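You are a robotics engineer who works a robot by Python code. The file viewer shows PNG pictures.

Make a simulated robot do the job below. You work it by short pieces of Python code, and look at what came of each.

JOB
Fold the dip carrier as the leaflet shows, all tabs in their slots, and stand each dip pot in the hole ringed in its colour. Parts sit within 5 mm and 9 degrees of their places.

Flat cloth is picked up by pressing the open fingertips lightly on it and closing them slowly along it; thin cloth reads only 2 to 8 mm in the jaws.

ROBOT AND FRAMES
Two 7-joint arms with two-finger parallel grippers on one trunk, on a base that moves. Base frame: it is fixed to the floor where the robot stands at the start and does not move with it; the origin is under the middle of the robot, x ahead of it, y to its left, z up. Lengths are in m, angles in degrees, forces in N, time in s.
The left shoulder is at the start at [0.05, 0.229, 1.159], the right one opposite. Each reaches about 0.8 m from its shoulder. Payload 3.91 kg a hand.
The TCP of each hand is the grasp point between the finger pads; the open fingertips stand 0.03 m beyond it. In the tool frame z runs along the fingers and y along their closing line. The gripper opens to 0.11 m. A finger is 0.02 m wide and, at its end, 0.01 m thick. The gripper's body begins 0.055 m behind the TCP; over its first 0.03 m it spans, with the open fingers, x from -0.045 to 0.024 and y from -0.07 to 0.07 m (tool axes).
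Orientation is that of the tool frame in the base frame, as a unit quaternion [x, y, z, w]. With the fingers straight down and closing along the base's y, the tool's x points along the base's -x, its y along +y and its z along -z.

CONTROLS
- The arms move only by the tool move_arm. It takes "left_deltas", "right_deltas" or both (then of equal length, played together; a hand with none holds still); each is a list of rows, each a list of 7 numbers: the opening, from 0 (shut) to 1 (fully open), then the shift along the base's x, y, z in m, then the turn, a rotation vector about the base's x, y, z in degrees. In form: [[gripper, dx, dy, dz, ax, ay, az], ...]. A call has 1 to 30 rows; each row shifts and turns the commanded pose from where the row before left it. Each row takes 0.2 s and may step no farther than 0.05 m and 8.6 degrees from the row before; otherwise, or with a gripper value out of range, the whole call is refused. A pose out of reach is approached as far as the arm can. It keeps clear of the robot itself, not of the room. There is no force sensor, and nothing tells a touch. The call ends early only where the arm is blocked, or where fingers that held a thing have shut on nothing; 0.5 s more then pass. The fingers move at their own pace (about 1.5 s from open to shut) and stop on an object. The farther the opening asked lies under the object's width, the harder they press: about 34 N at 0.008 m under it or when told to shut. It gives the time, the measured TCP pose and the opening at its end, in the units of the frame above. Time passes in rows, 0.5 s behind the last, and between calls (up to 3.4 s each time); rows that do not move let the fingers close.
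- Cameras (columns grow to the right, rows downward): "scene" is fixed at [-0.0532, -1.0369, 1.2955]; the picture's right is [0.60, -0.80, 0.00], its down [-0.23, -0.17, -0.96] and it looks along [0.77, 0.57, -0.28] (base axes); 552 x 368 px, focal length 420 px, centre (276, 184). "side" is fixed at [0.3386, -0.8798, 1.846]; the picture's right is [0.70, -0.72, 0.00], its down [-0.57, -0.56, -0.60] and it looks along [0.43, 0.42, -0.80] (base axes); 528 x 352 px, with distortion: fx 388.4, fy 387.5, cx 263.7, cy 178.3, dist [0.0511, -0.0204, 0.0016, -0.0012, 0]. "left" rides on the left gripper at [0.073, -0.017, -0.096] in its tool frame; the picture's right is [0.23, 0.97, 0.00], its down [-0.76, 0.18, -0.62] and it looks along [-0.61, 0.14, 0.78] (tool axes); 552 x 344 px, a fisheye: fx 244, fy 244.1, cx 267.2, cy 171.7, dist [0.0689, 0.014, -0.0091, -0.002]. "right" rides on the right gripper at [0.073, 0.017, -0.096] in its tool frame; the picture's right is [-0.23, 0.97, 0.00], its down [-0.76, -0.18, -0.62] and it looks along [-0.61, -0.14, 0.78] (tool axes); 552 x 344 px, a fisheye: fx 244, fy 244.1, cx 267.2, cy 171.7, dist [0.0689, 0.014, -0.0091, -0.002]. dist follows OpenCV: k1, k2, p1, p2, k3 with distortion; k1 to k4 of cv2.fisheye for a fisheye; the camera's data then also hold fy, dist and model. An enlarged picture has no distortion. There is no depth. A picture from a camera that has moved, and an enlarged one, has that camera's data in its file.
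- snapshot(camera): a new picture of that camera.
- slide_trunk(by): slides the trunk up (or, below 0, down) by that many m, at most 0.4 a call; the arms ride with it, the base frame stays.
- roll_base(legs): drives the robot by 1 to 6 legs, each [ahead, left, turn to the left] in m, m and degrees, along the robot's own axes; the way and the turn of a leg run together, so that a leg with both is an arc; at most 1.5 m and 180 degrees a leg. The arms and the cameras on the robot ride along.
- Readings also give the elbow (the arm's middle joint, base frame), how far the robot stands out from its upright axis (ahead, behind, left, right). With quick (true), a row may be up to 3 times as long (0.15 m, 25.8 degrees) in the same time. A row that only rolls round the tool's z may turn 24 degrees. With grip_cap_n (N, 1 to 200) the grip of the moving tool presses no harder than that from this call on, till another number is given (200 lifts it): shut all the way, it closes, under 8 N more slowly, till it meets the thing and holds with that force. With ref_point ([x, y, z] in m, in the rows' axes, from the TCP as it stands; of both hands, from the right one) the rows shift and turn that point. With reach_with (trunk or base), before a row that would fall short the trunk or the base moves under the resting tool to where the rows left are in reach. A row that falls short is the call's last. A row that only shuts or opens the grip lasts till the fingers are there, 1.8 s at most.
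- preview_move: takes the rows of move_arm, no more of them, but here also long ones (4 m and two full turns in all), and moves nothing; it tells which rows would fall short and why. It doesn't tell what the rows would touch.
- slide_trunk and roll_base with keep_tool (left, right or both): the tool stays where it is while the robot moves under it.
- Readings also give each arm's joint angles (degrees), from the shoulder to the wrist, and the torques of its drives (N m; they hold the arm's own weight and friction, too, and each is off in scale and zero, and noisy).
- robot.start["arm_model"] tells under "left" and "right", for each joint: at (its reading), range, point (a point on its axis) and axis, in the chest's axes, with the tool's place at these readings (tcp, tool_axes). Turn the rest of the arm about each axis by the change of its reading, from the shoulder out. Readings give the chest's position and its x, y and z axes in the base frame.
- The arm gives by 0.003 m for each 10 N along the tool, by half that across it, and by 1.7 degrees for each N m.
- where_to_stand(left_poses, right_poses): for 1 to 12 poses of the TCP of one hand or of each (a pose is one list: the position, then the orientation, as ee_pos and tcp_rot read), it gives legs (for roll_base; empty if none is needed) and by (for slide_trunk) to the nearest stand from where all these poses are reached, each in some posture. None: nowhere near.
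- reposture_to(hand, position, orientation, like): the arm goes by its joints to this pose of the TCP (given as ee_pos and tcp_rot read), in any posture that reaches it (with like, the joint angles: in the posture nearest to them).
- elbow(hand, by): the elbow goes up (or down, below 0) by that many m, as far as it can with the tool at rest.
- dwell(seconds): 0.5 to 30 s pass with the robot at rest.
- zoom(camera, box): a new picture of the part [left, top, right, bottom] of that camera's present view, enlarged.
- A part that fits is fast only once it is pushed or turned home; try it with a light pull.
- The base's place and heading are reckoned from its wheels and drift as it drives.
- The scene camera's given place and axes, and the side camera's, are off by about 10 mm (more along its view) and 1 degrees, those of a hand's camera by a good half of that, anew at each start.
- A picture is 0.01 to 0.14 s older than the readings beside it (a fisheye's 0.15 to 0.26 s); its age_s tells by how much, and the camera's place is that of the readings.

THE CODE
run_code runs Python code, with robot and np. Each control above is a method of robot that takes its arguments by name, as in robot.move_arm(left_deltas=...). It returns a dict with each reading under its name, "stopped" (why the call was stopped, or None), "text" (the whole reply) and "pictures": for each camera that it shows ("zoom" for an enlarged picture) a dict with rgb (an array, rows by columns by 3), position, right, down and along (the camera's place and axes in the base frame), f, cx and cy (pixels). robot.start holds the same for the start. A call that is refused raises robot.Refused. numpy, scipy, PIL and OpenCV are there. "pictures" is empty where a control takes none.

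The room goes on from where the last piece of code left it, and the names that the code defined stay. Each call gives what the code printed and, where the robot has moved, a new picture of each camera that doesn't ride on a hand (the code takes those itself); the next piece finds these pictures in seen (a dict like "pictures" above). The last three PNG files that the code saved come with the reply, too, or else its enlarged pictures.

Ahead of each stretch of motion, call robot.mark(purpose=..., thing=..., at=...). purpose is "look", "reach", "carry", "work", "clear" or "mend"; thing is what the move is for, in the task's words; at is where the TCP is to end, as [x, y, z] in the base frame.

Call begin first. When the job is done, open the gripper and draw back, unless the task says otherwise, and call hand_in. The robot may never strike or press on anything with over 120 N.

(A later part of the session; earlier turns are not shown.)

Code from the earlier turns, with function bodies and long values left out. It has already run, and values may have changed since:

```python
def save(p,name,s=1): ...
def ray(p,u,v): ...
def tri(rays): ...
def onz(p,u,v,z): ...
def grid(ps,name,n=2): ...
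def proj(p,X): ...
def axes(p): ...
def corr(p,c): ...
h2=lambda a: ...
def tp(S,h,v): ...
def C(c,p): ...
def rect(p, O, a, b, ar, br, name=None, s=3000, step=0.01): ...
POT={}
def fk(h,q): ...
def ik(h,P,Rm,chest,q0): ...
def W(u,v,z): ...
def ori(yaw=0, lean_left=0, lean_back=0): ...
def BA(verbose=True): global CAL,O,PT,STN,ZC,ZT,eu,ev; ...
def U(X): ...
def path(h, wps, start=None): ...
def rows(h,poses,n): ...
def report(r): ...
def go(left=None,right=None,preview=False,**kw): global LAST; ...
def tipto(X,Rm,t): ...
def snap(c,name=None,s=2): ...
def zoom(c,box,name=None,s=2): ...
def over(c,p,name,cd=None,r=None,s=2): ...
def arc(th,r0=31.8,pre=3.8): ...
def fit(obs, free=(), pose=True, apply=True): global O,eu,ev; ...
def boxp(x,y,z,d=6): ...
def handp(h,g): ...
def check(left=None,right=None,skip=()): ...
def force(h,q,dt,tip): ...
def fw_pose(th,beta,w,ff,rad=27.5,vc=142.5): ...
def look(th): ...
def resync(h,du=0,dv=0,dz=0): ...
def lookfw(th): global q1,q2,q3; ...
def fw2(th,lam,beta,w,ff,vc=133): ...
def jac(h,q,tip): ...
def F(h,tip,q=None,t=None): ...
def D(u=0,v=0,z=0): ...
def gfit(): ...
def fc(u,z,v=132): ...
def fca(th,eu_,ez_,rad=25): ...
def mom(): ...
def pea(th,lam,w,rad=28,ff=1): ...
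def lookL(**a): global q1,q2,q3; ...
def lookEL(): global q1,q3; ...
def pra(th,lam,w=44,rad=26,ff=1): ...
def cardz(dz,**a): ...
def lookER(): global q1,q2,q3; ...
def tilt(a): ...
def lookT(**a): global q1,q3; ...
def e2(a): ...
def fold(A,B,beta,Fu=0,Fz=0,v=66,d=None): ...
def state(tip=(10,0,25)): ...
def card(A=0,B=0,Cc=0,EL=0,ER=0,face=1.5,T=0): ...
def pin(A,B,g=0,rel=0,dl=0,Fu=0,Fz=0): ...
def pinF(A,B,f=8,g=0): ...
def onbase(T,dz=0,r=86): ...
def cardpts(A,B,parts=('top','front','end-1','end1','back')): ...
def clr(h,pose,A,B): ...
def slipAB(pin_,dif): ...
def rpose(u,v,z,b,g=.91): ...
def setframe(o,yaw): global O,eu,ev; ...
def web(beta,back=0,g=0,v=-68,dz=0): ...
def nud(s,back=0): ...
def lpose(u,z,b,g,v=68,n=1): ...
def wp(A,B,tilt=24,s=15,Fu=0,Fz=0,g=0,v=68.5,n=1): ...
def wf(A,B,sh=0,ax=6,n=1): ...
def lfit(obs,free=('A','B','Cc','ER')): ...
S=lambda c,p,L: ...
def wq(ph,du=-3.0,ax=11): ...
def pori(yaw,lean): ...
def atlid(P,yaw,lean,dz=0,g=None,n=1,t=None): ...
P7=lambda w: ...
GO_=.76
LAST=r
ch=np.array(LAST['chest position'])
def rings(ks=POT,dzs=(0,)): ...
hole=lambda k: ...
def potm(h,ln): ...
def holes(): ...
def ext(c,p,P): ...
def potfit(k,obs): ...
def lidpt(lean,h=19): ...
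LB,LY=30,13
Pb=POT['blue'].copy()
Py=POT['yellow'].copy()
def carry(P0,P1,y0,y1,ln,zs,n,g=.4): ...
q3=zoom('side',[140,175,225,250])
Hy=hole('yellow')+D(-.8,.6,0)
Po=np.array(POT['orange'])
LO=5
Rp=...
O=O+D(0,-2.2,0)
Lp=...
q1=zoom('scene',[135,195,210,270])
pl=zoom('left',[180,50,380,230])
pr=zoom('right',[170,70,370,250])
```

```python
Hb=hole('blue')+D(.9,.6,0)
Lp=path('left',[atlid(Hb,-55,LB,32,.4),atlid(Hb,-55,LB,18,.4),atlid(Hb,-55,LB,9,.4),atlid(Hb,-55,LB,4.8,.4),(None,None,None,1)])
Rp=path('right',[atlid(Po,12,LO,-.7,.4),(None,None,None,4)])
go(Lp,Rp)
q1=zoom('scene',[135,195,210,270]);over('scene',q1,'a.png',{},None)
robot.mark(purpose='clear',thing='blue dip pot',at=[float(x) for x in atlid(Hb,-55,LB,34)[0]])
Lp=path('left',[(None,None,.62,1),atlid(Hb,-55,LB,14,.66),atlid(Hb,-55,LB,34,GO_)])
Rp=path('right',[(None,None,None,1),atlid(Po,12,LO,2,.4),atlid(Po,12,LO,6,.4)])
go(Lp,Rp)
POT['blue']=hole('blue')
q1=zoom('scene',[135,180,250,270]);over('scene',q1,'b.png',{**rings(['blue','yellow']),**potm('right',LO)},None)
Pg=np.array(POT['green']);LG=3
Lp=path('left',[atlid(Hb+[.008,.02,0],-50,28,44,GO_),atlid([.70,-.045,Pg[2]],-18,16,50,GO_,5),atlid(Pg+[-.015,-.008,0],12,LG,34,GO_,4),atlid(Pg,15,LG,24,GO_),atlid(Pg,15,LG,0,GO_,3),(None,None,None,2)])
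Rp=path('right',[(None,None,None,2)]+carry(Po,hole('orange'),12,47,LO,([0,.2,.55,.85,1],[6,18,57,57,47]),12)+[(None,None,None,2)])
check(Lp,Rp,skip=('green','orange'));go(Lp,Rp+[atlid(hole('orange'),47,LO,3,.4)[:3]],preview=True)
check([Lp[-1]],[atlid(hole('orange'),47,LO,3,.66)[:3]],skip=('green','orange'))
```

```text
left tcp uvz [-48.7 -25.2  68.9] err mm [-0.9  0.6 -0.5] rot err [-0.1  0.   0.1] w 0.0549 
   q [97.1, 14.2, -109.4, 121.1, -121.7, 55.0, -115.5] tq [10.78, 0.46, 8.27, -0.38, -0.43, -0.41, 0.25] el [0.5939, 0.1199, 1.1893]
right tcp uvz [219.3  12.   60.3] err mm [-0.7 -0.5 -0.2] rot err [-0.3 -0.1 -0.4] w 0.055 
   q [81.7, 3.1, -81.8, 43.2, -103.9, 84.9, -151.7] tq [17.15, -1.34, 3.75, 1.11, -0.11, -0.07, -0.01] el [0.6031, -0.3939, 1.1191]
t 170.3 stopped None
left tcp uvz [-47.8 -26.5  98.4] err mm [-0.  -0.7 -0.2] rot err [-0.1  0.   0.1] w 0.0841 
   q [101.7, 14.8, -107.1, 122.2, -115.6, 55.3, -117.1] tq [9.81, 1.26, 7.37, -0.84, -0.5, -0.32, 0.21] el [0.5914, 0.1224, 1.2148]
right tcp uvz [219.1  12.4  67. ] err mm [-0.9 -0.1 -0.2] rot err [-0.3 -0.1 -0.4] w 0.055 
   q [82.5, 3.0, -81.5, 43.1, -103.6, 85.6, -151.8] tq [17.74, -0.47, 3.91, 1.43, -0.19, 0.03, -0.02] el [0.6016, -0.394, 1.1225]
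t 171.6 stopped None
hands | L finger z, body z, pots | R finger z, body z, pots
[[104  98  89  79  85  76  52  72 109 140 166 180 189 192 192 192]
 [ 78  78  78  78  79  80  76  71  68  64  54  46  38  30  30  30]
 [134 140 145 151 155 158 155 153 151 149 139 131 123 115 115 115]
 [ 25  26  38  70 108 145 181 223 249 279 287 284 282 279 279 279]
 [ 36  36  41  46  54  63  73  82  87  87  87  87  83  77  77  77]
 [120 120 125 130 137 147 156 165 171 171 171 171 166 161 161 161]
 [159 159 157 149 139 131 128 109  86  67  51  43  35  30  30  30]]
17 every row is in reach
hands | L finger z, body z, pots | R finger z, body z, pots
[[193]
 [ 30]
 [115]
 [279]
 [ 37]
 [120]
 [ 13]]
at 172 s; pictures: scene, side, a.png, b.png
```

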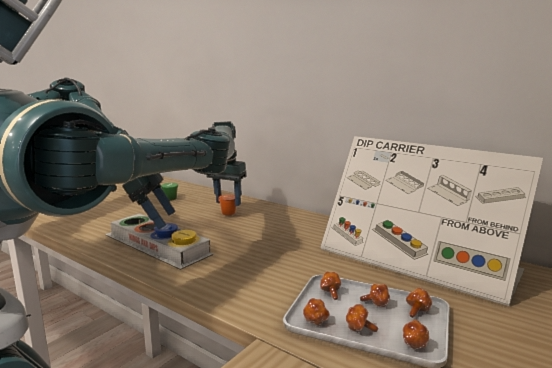

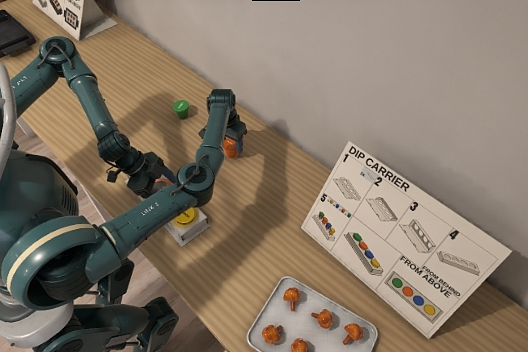

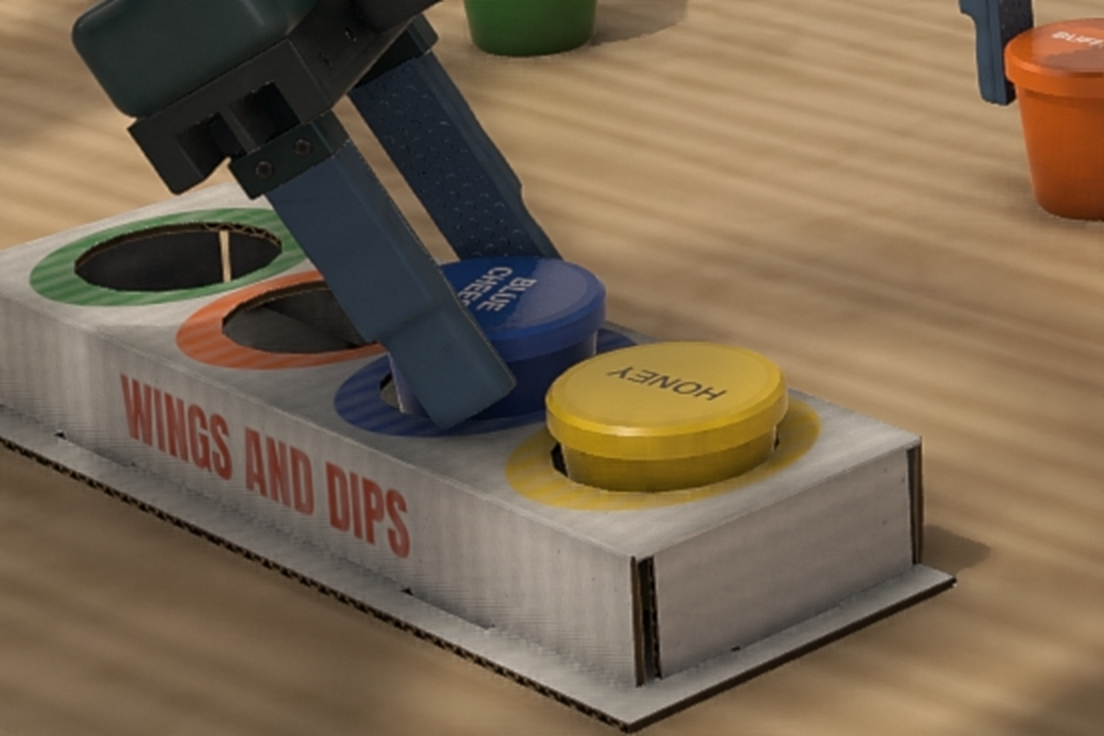

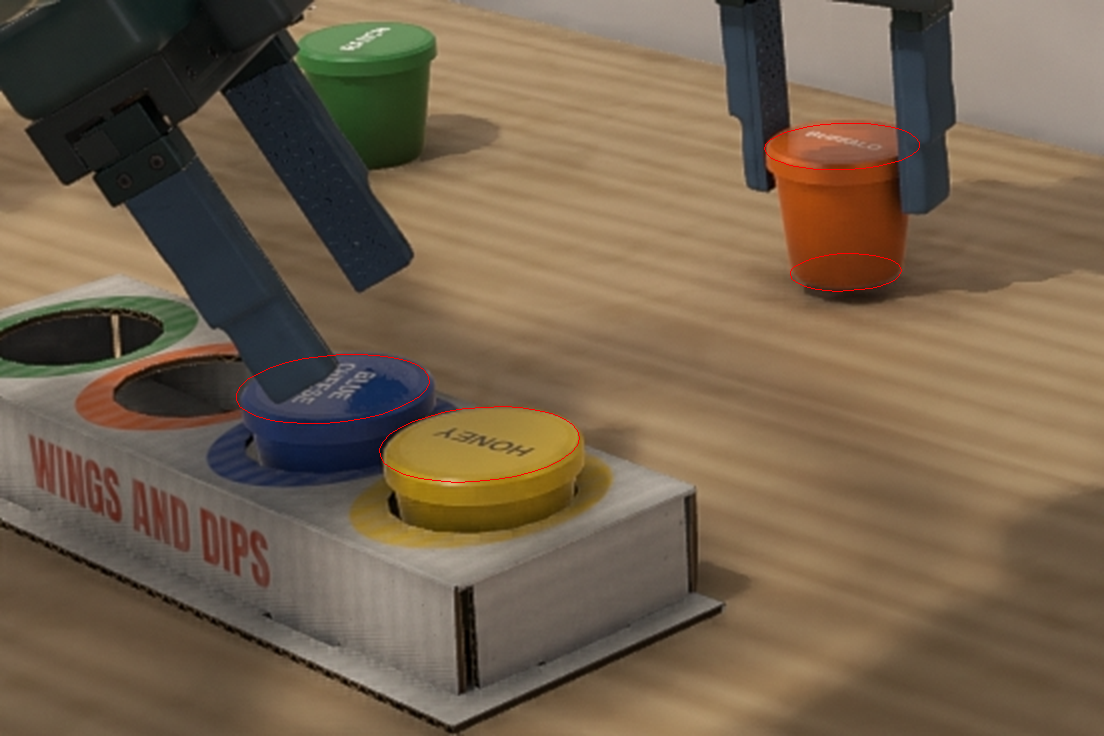

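```python
robot.mark(purpose='carry',thing='orange dip pot (left hand reaches for the green pot)',at=[float(x) for x in atlid(hole('orange'),47,LO,4)[0]])
go(Lp,Rp)
q1=zoom('scene',[120,188,195,263]);over('scene',q1,'a.png',{**holes(),**potm('right',LO)},None)
pr=zoom('right',[170,50,370,230]);over('right',pr,'r.png',{**holes(),**potm('right',LO)},None)
pl=zoom('left',[180,70,380,250]);over('left',pl,'l.png',potm('left',LG),LAST)
```

```text
left tcp uvz [208.9 274.4  61.2] err mm [-0.  -1.3  0.3] rot err [ 0.2 -0.1 -0.2] w 0.0841 
   q [93.2, 22.8, -109.4, 52.4, -78.5, 75.4, -137.4] tq [15.01, -0.19, 6.52, -2.12, -0.2, -0.14, 0.24] el [0.5855, 0.1623, 1.1701]
right tcp uvz [-45.6  31.1 109.4] err mm [-1.9 -1.8  1.2] rot err [ 0.2  0.1 -0. ] w 0.055 
   q [80.0, 20.8, -80.6, 115.8, -99.6, 95.6, -133.4] tq [11.74, -0.22, 5.77, 1.03, -0.2, -0.12, 0.04] el [0.5879, -0.4893, 1.1086]
t 174.9 stopped None
at 175 s; pictures: scene, side, a.png, r.png, l.png
```

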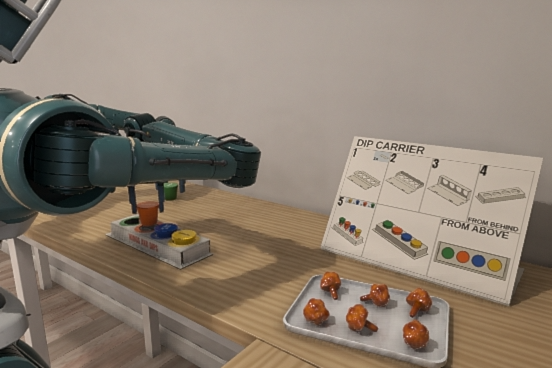

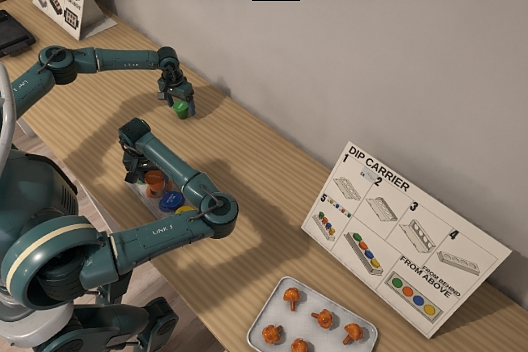

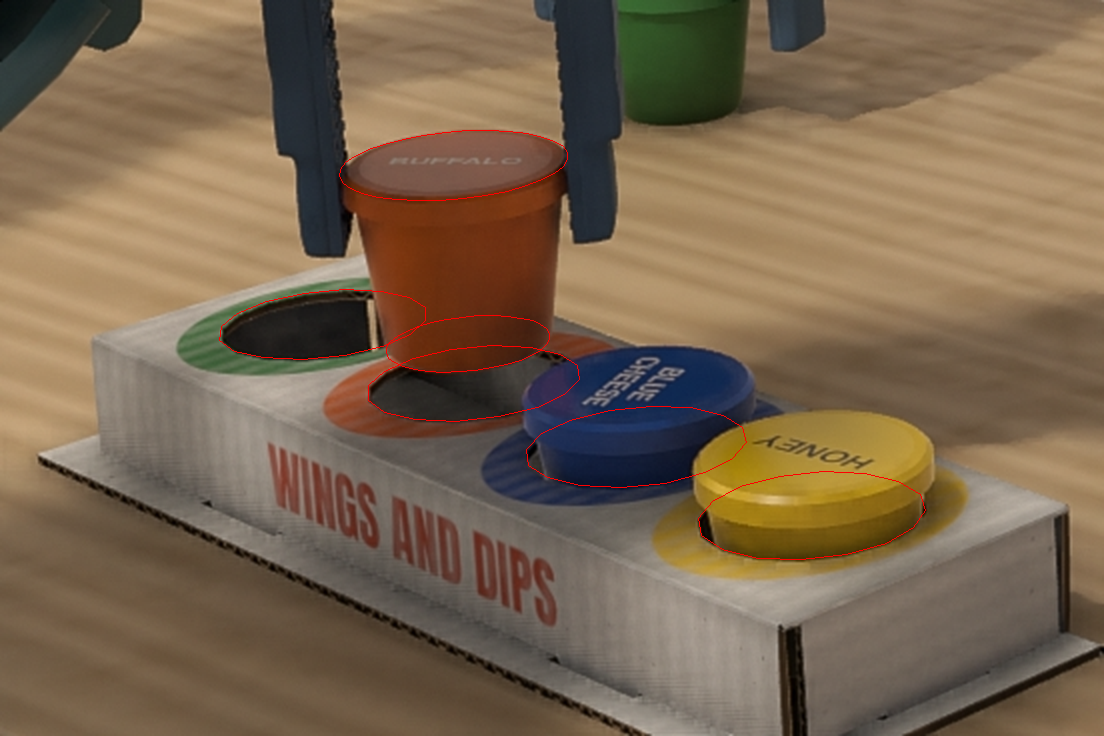

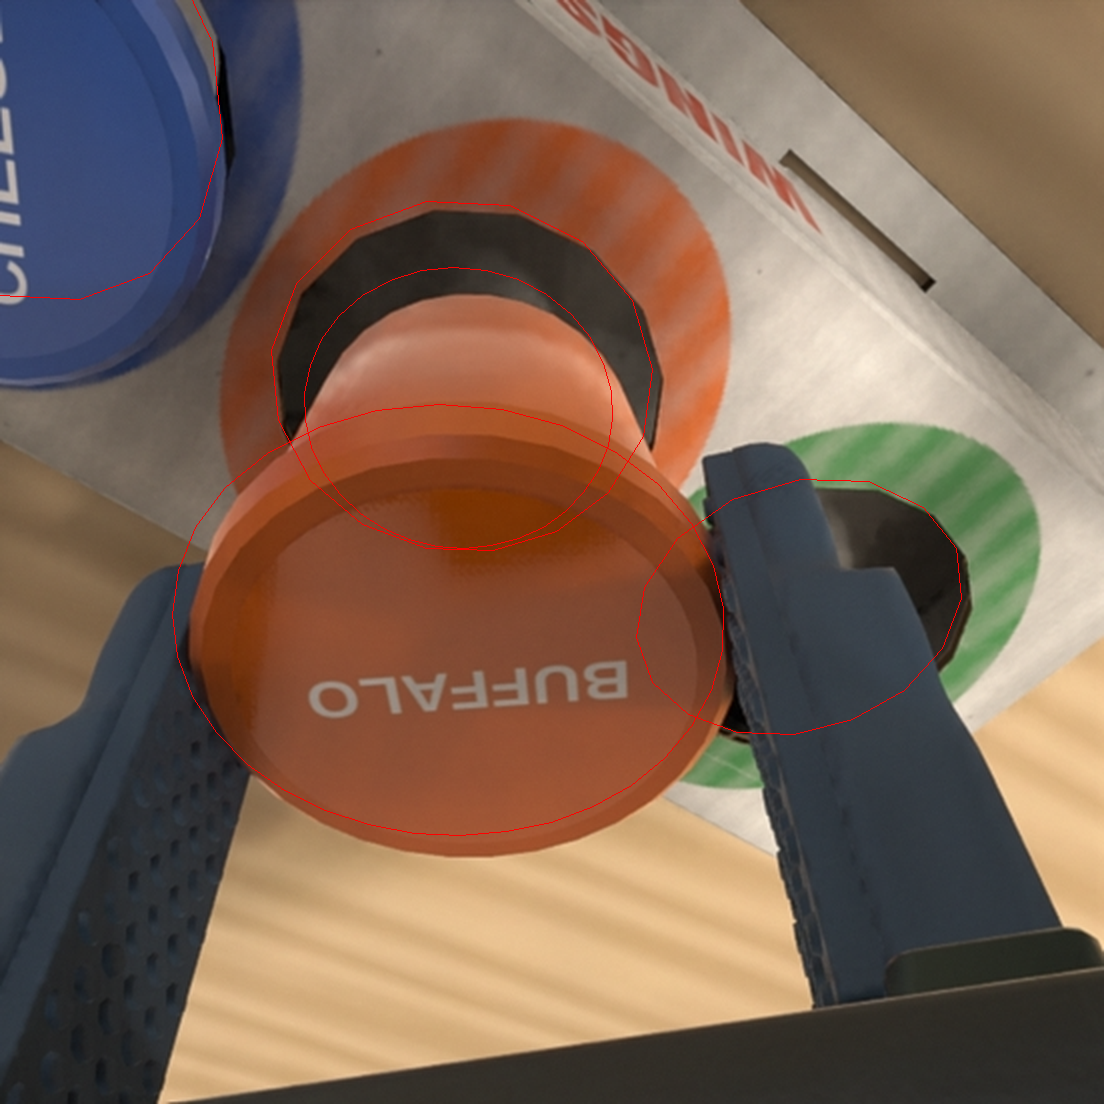

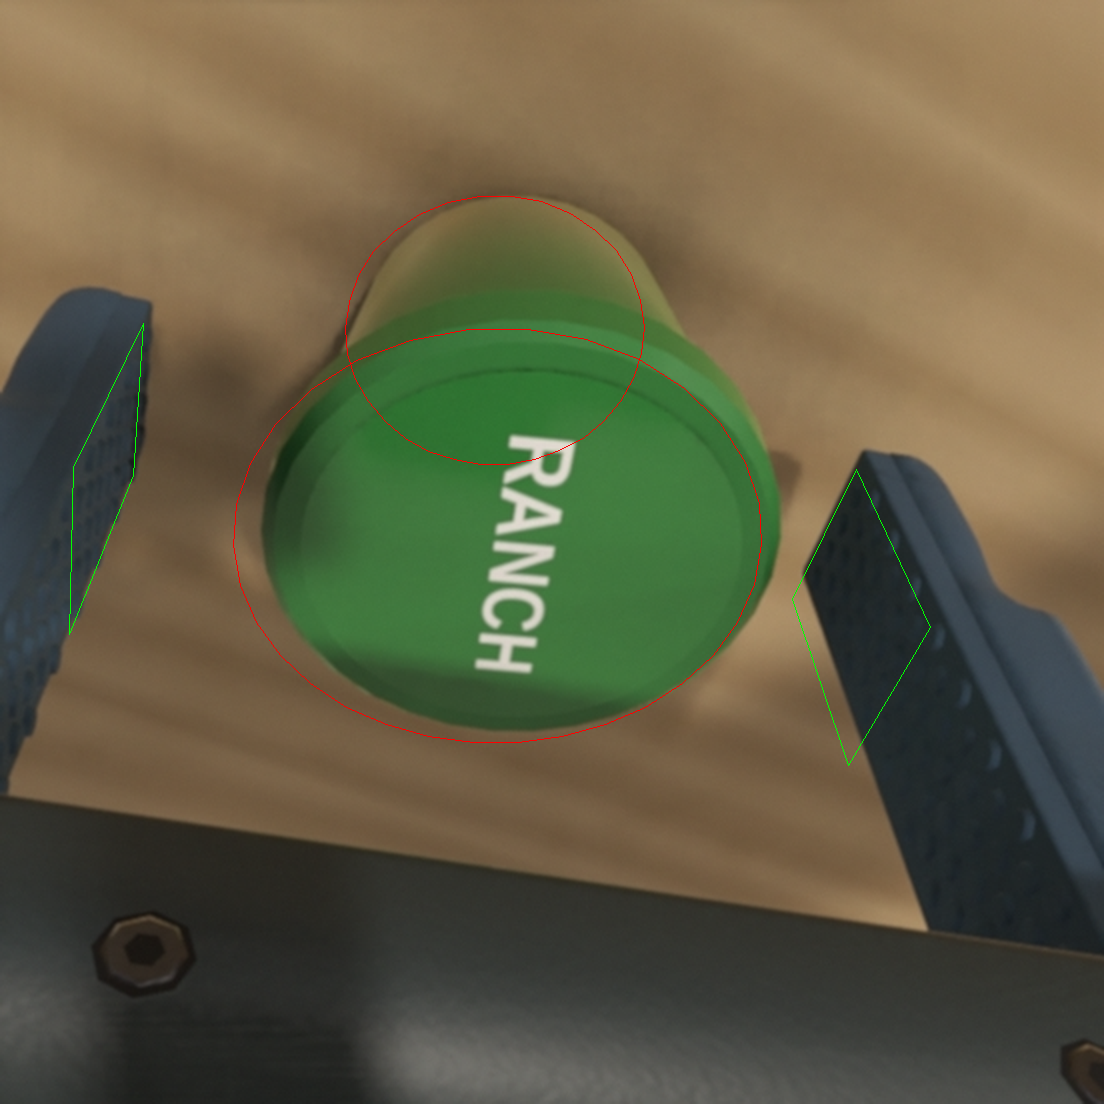

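```python
Ho=hole('orange')+D(.6,.8,0);Pg=Pg+[-.0004,.0015,0]
Rp=path('right',[atlid(Ho,47,LO,32,.4),atlid(Ho,47,LO,18,.4),atlid(Ho,47,LO,9,.4),atlid(Ho,47,LO,4.2,.4),(None,None,None,1)])
Lp=path('left',[atlid(Pg,15,LG,-.5,.4),(None,None,None,4)])
go(Lp,Rp)
q1=zoom('scene',[120,188,195,263]);over('scene',q1,'a.png',{},None)
robot.mark(purpose='clear',thing='orange dip pot',at=[float(x) for x in atlid(Ho,47,LO,34)[0]])
Rp=path('right',[(None,None,.62,1),atlid(Ho,47,LO,14,.66),atlid(Ho,47,LO,34,GO_)])
Lp=path('left',[(None,None,None,1),atlid(Pg,15,LG,2,.4),atlid(Pg,15,LG,6,.4)])
go(Lp,Rp)
POT['orange']=hole('orange')
q1=zoom('scene',[110,165,225,270]);over('scene',q1,'b.png',{**rings(['blue','yellow','orange']),**potm('left',LG)},None)
PRest=np.array([.62,-.43,1.03])
Rp=path('right',[atlid(Ho+[0,-.012,0],45,LO,52,1),(PRest,pori(12,8),1,7)])
Lp=path('left',[(None,None,None,1)]+carry(Pg,hole('green'),15,47,LG,([0,.2,.55,.85,1],[6,18,56,56,47]),13)+[(None,None,None,2)])
check(Lp,Rp,skip=('green',));go(Lp+[atlid(hole('green'),47,LG,3,.4)[:3]],Rp,preview=True)
check([atlid(hole('green'),47,LG,3,.66)[:3]],[Rp[-1]],skip=('green',))
print(ik('right',Rp[-1][0],Rp[-1][1],ch,np.array(LAST['right_joint angles'])))
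```

```text
left tcp uvz [207.2 276.5  60.6] err mm [-1.2 -0.6  0.2] rot err [0.2 0.  0.3] w 0.0556 
   q [93.3, 23.2, -109.5, 52.9, -78.6, 75.3, -136.8] tq [15.54, -0.58, 6.31, -1.86, -0.1, -0.11, 0.24] el [0.5839, 0.166, 1.166]
right tcp uvz [-43.7  34.2  68.9] err mm [-0.7  0.5  0.3] rot err [ 0.1 -0.1 -0. ] w 0.055 
   q [76.4, 21.0, -84.5, 114.7, -104.9, 92.1, -134.4] tq [12.0, -1.5, 5.48, 1.7, -0.09, -0.09, 0.0] el [0.5822, -0.4894, 1.0901]
t 176.3 stopped None
left tcp uvz [208.4 277.8  66.3] err mm [-0.   0.6 -0.6] rot err [0.2 0.  0.3] w 0.0556 
   q [93.9, 23.4, -109.3, 53.0, -78.5, 75.9, -136.9] tq [16.17, -0.35, 6.54, -1.71, -0.16, -0.01, 0.22] el [0.5839, 0.1626, 1.1702]
right tcp uvz [-44.   34.   96.8] err mm [-1.   0.3 -1.6] rot err [ 0.1 -0.1 -0. ] w 0.0836 
   q [79.2, 20.6, -81.9, 115.2, -101.1, 94.6, -133.7] tq [12.46, -1.62, 6.22, 0.97, -0.09, 0.07, 0.0] el [0.5858, -0.49, 1.1055]
t 177.6 stopped None
hands | L finger z, body z, pots | R finger z, body z, pots
[[200 216 227 234 239 235 234 236 212 191 175 164 157 155 155 155]
 [ 36  41  46  52  60  68  77  85  86  86  86  86  82  77  77  77]
 [121 125 130 136 144 153 161 169 171 171 171 171 166 162 162 162]
 [232 229 218 202 184 166 153 143 112  85  62  47  36  29  29  29]
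 [ 86  93 101 109 116 124 132 140 140 140 140 140 140 140 140 140]
 [169 177 184 192 199 207 214 222 222 222 222 222 222 222 222 222]
 [ 35  42  50  56  64  71  79  91  91  91  91  91  91  91  91  91]]
17 every row is in reach
hands | L finger z, body z, pots | R finger z, body z, pots
[[155]
 [ 37]
 [121]
 [ 13]
 [140]
 [222]
 [ 91]]
(array([  84.1991,   67.2811,  -70.9119,  126.5125,  -89.4877,   96.8965, -133.4374]), np.float64(0.001706326748740093), array([ 0.4288, -0.6777,  1.1518]))
at 178 s; pictures: scene, side, a.png, b.png
```

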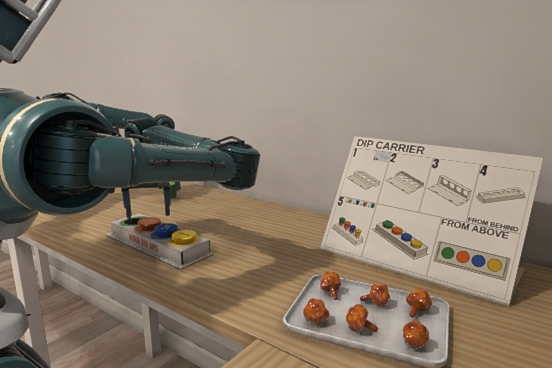

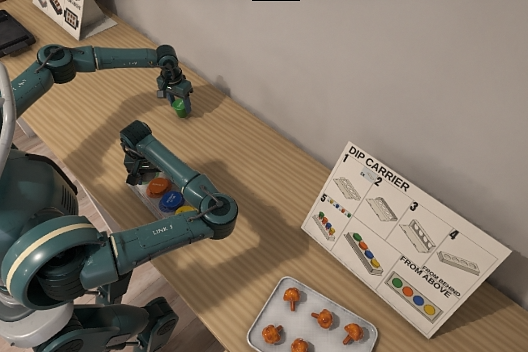

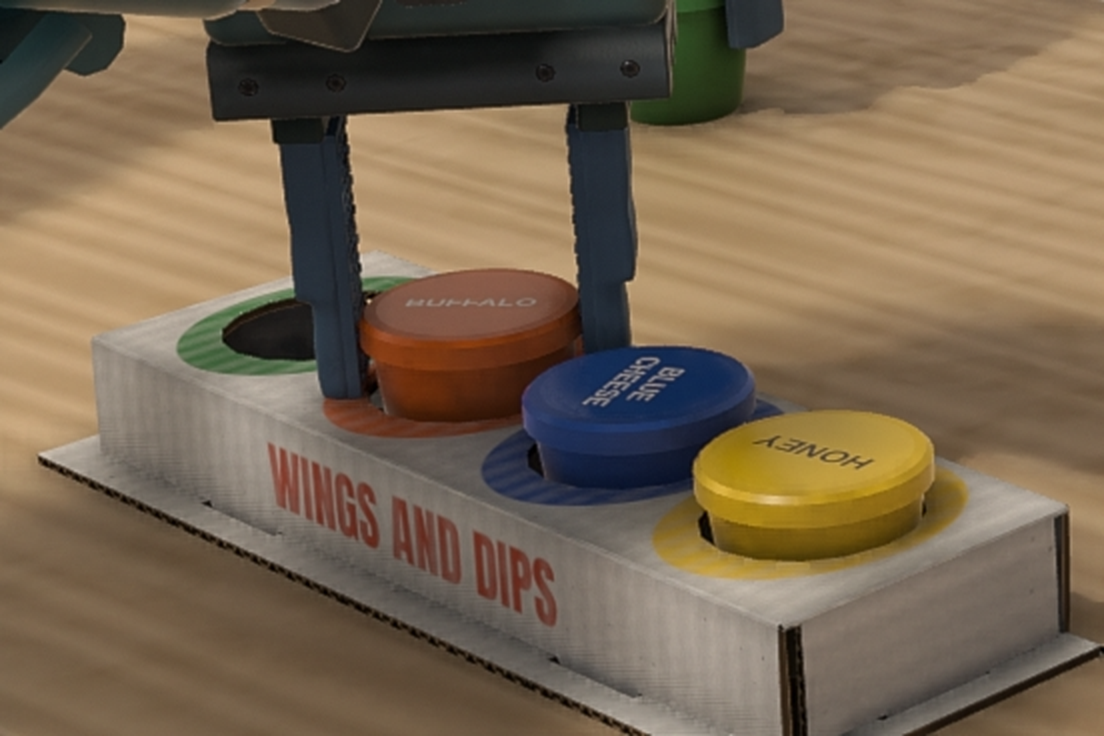

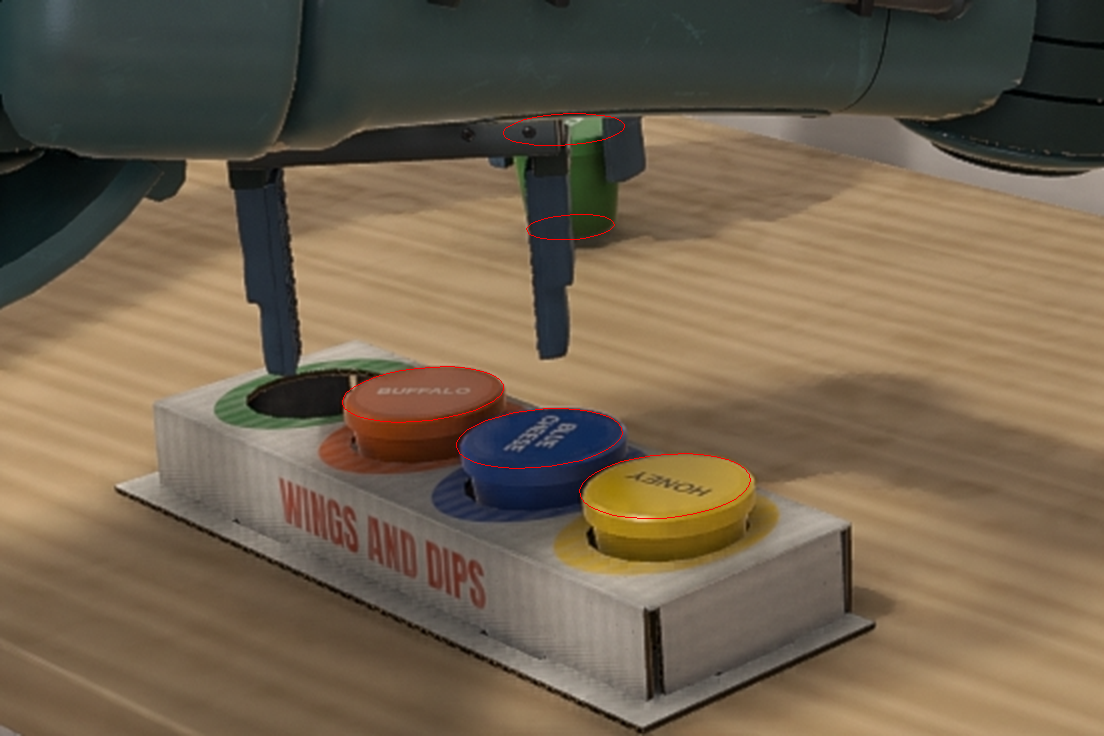

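```python
robot.mark(purpose='carry',thing='green dip pot',at=[float(x) for x in atlid(hole('green'),47,LG,4)[0]])
go(Lp,Rp)
q1=zoom('scene',[102,183,177,258]);over('scene',q1,'a.png',{**holes(),**potm('left',LG)},None)
q3=zoom('side',[115,135,190,210]);over('side',q3,'b.png',{**holes(),**potm('left',LG)},None)
pl=zoom('left',[180,50,380,230]);over('left',pl,'l.png',{**holes(),**potm('left',LG)},None)
```

```text
left tcp uvz [-45.4 100.5 107.8] err mm [-2.1 -0.8 -0.1] rot err [ 0.1 -0.1  0.2] w 0.0556 
   q [110.4, 23.1, -111.3, 117.3, -80.8, 72.6, -43.9] tq [10.48, -0.2, 7.15, -1.78, -0.22, -0.15, 0.25] el [0.5684, 0.1644, 1.2522]
right tcp uvz [  -8.5 -215.1  171.2] err mm [0.6 1.9 0.4] rot err [0.2 0.2 0.2] w 0.1098 
   q [81.4, 67.0, -67.5, 126.5, -89.7, 98.2, -133.5] tq [8.99, 0.61, 5.24, -0.1, -0.19, -0.08, -0.04] el [0.4355, -0.6735, 1.1485]
t 180.9 stopped None
at 181 s; pictures: scene, side, a.png, b.png, l.png
```

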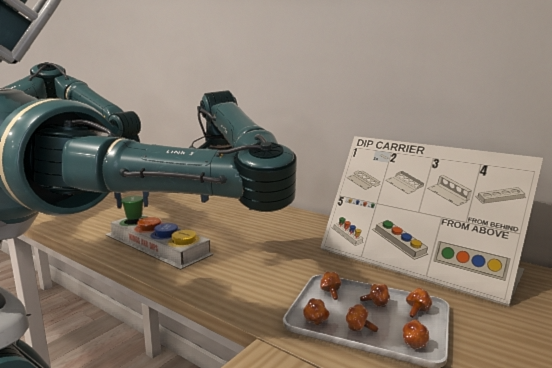

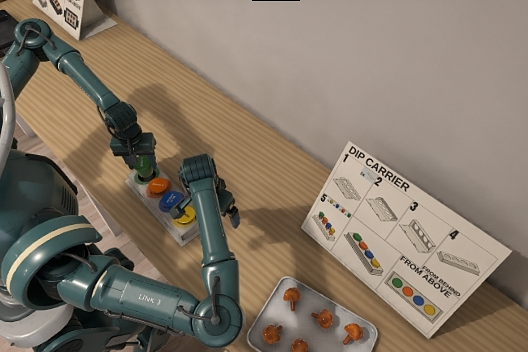

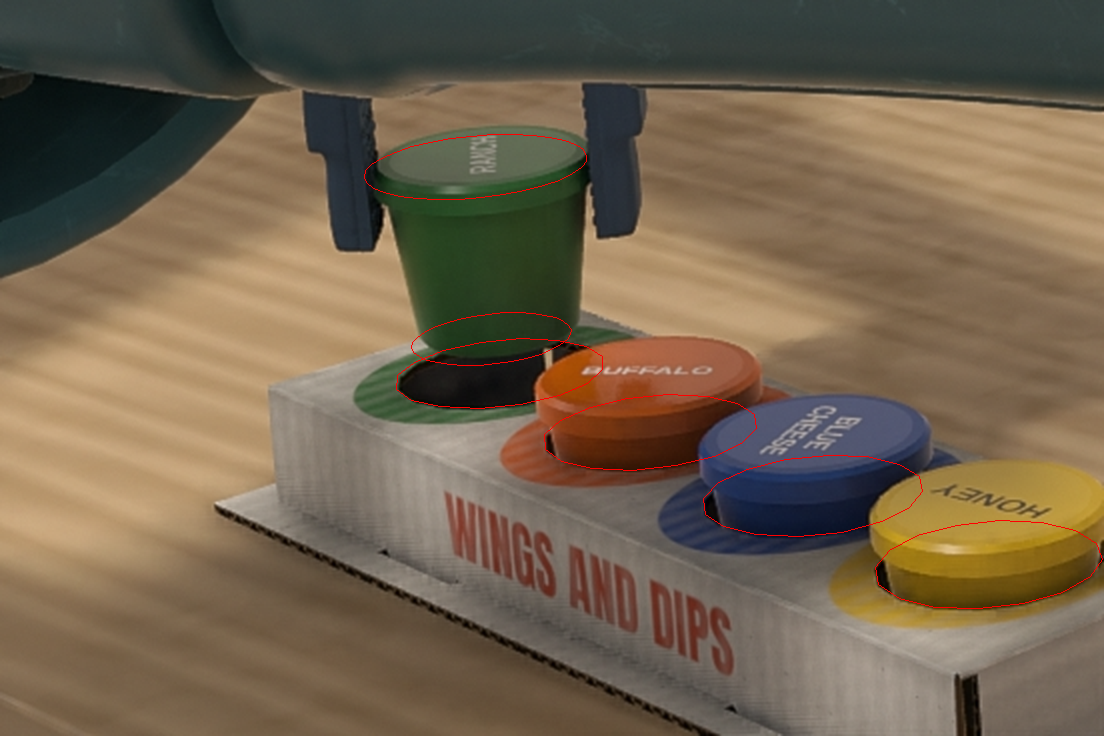

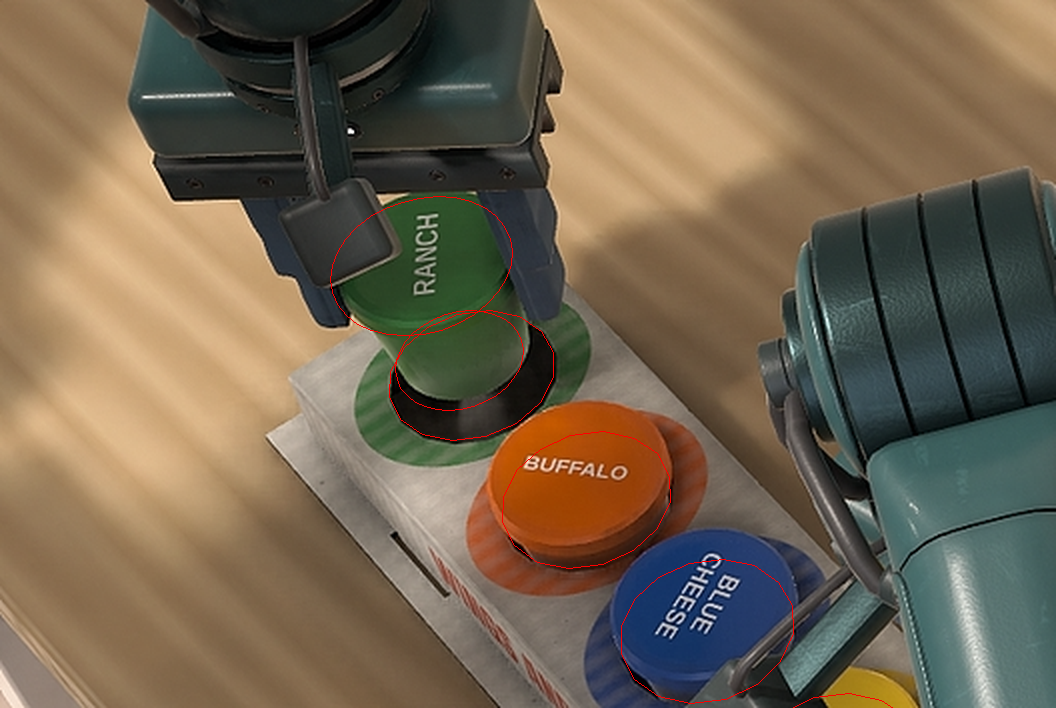

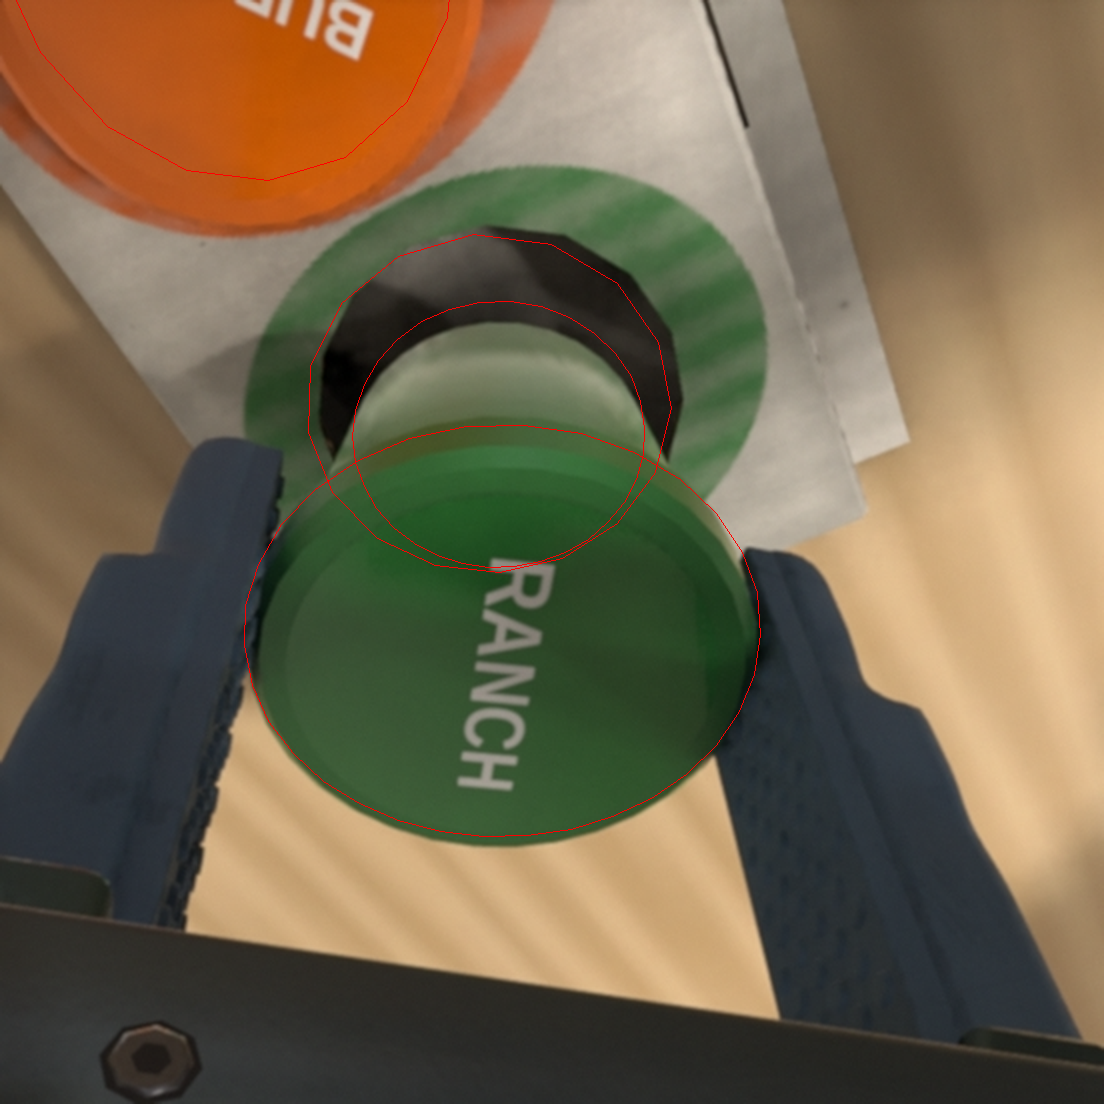

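```python
Hg=hole('green')+D(-.3,-.2,0)
Lp=path('left',[atlid(Hg,47,LG,32,.4),atlid(Hg,47,LG,18,.4),atlid(Hg,47,LG,9,.4),atlid(Hg,47,LG,4,.4),(None,None,None,1)])
go(Lp,None)
PL=np.array([.62,.075,1.02])
robot.mark(purpose='clear',thing='green dip pot',at=[float(x) for x in PL])
Lp=path('left',[(None,None,.62,1),atlid(Hg,47,LG,14,.66),atlid(Hg,47,LG,36,GO_),atlid(Hg+[0,.012,0],44,LG,52,1),(PL,pori(0,3),1,6),(None,None,None,2)])
POT['green']=hole('green');check(Lp,None)
go(Lp,None)
q1=zoom('scene',[100,198,222,278]);over('scene',q1,'a.png',rings(),None)
q3=zoom('side',[118,150,222,250]);over('side',q3,'b.png',rings(),None)
pl=zoom('left',[40,20,230,190]);over('left',pl,'l.png',{},None)
```

```text
left tcp uvz [-44.  100.2  68.2] err mm [-0.5 -1.   0.1] rot err [ 0.1 -0.1  0.2] w 0.0556 
   q [106.9, 21.4, -115.4, 116.5, -85.9, 68.6, -42.2] tq [10.36, 0.5, 7.35, -0.68, -0.25, -0.07, 0.27] el [0.5755, 0.1537, 1.235]
right tcp uvz [  -8.5 -215.2  171.2] err mm [0.6 1.8 0.4] rot err [0.2 0.2 0.1] w 0.1098 
   q [81.4, 67.0, -67.5, 126.5, -89.6, 98.3, -133.5] tq [8.91, -0.23, 5.09, -0.64, -0.24, -0.07, -0.03] el [0.4315, -0.6752, 1.1444]
t 182.1 stopped None
hands | L finger z, body z, pots | R finger z, body z, pots
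[[154 154 154 170 207 246 274 302 330 360 360 360]
 [ 38  48  70  86  93 101 108 115 123 130 130 130]
 [122 132 154 170 177 185 192 200 207 214 214 214]
 [  6   8  22  37  40  48  57  72  94 120 120 120]
 [140 140 140 140 140 140 140 140 140 140 140 140]
 [222 222 222 222 222 222 222 222 222 222 222 222]
 [ 91  91  91  91  91  91  91  91  91  91  91  91]]
left tcp uvz [-37.4 286.5 161.6] err mm [-0.6 -0.7  0.8] rot err [ 0.1 -0.1 -0.1] w 0.11 
   q [117.5, 61.3, -111.2, 124.0, -80.2, 84.1, -120.3] tq [8.07, -3.17, 7.18, -1.55, -0.24, 0.04, 0.33] el [0.4419, 0.3225, 1.2275]
right tcp uvz [  -8.5 -215.4  171. ] err mm [0.6 1.6 0.2] rot err [0.2 0.2 0.1] w 0.1098 
   q [81.4, 67.0, -67.5, 126.5, -89.6, 98.3, -133.5] tq [9.13, 0.16, 5.07, -0.18, -0.21, -0.05, -0.05] el [0.4315, -0.6752, 1.1444]
t 184.9 stopped None
at 185 s; pictures: scene, side, a.png, b.png, l.png
```

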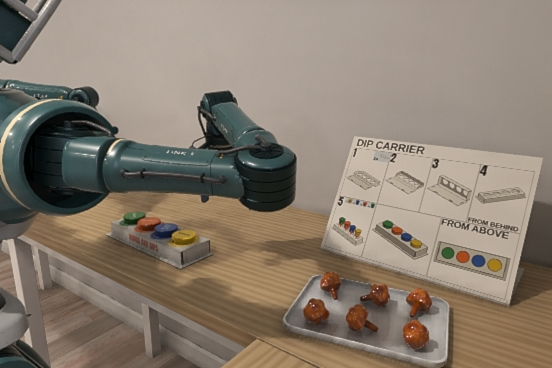

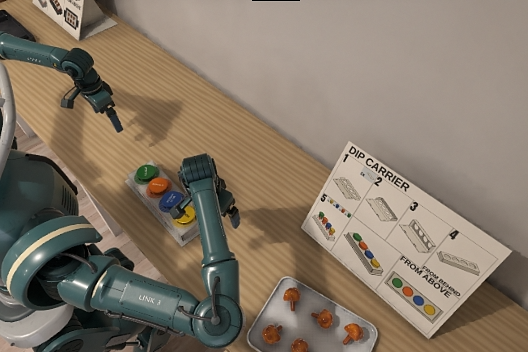

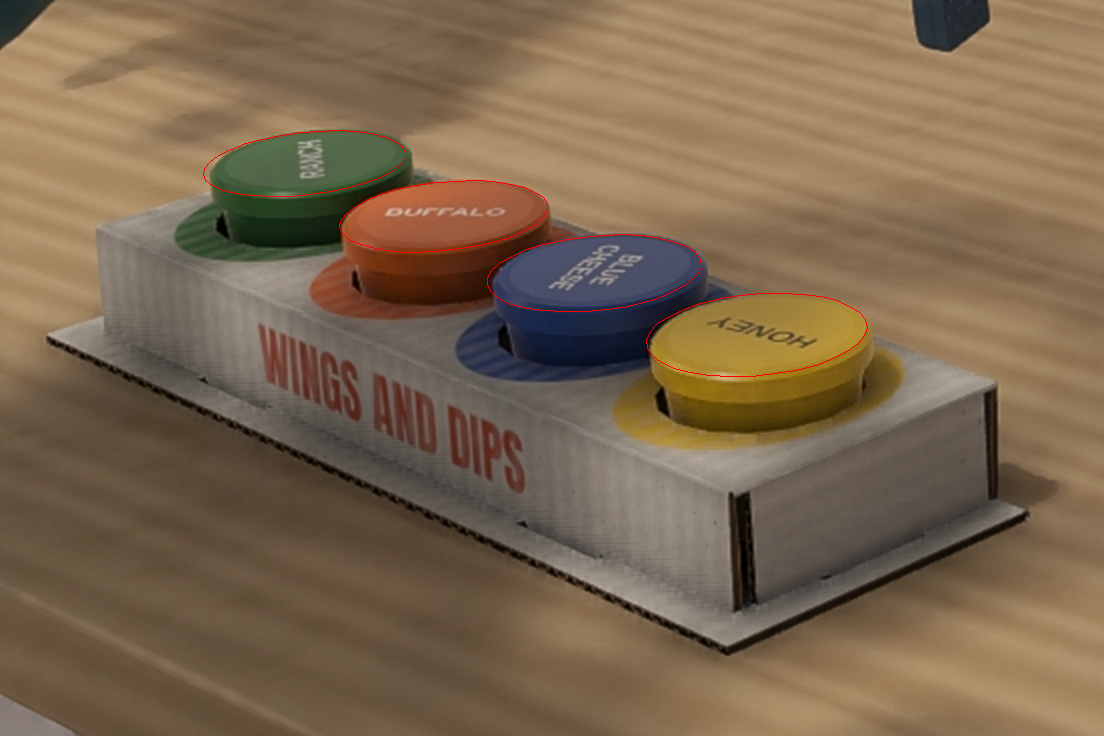

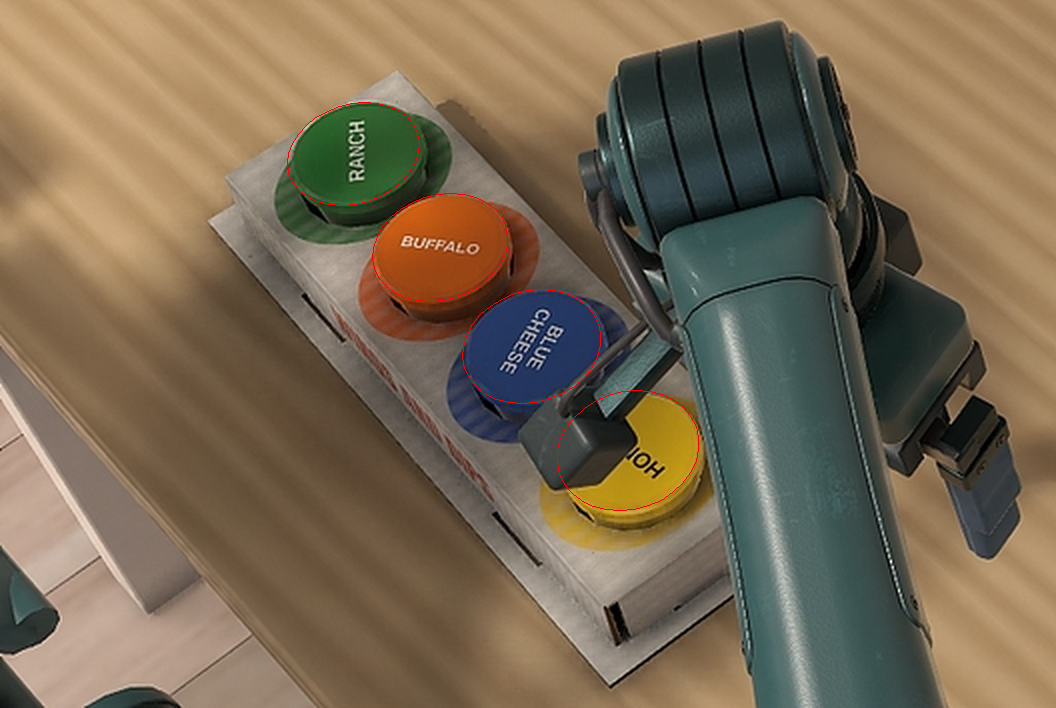

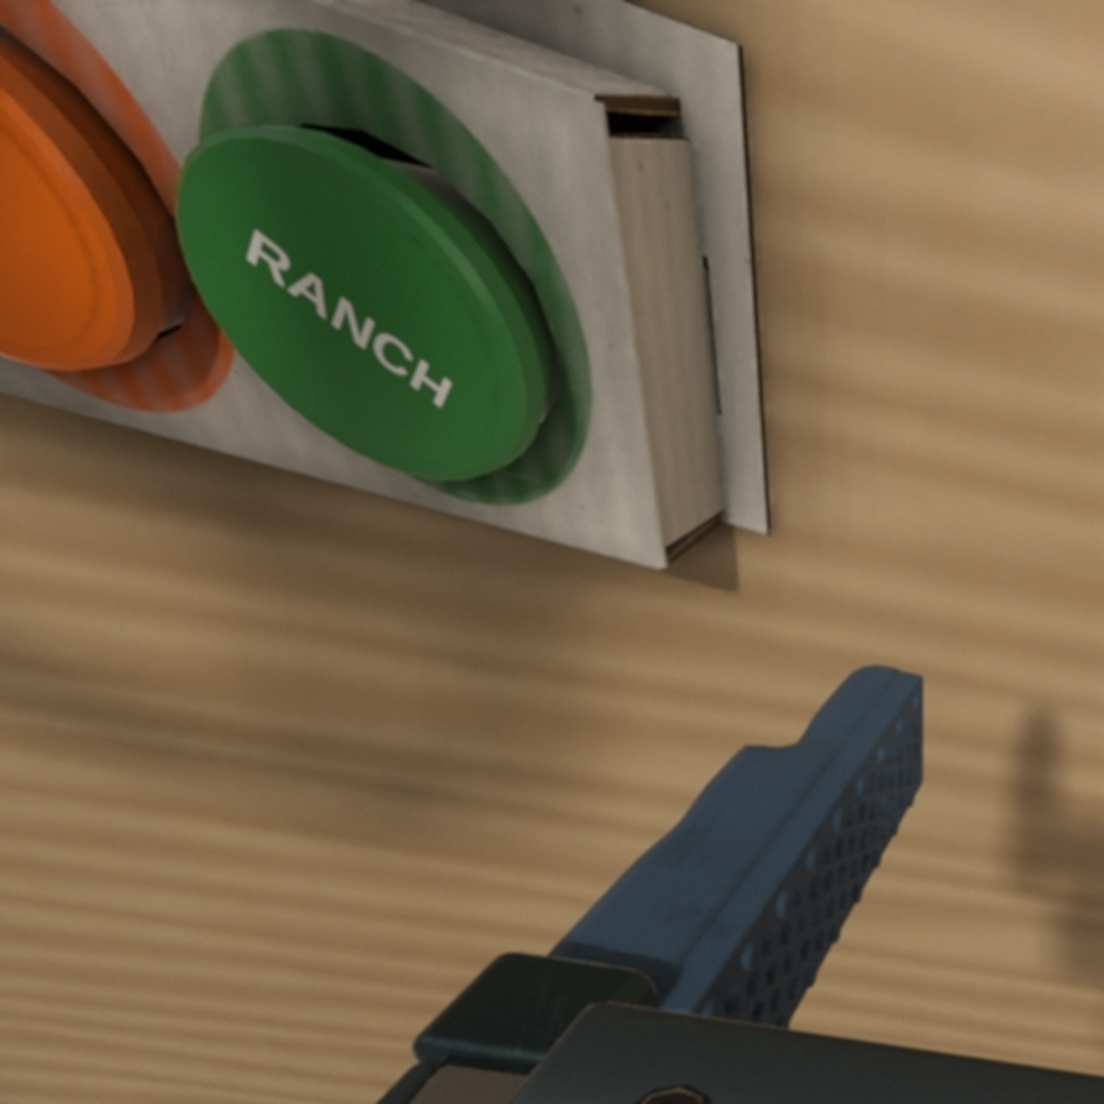

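Request:
hand_in()

```text
Handed in.
```

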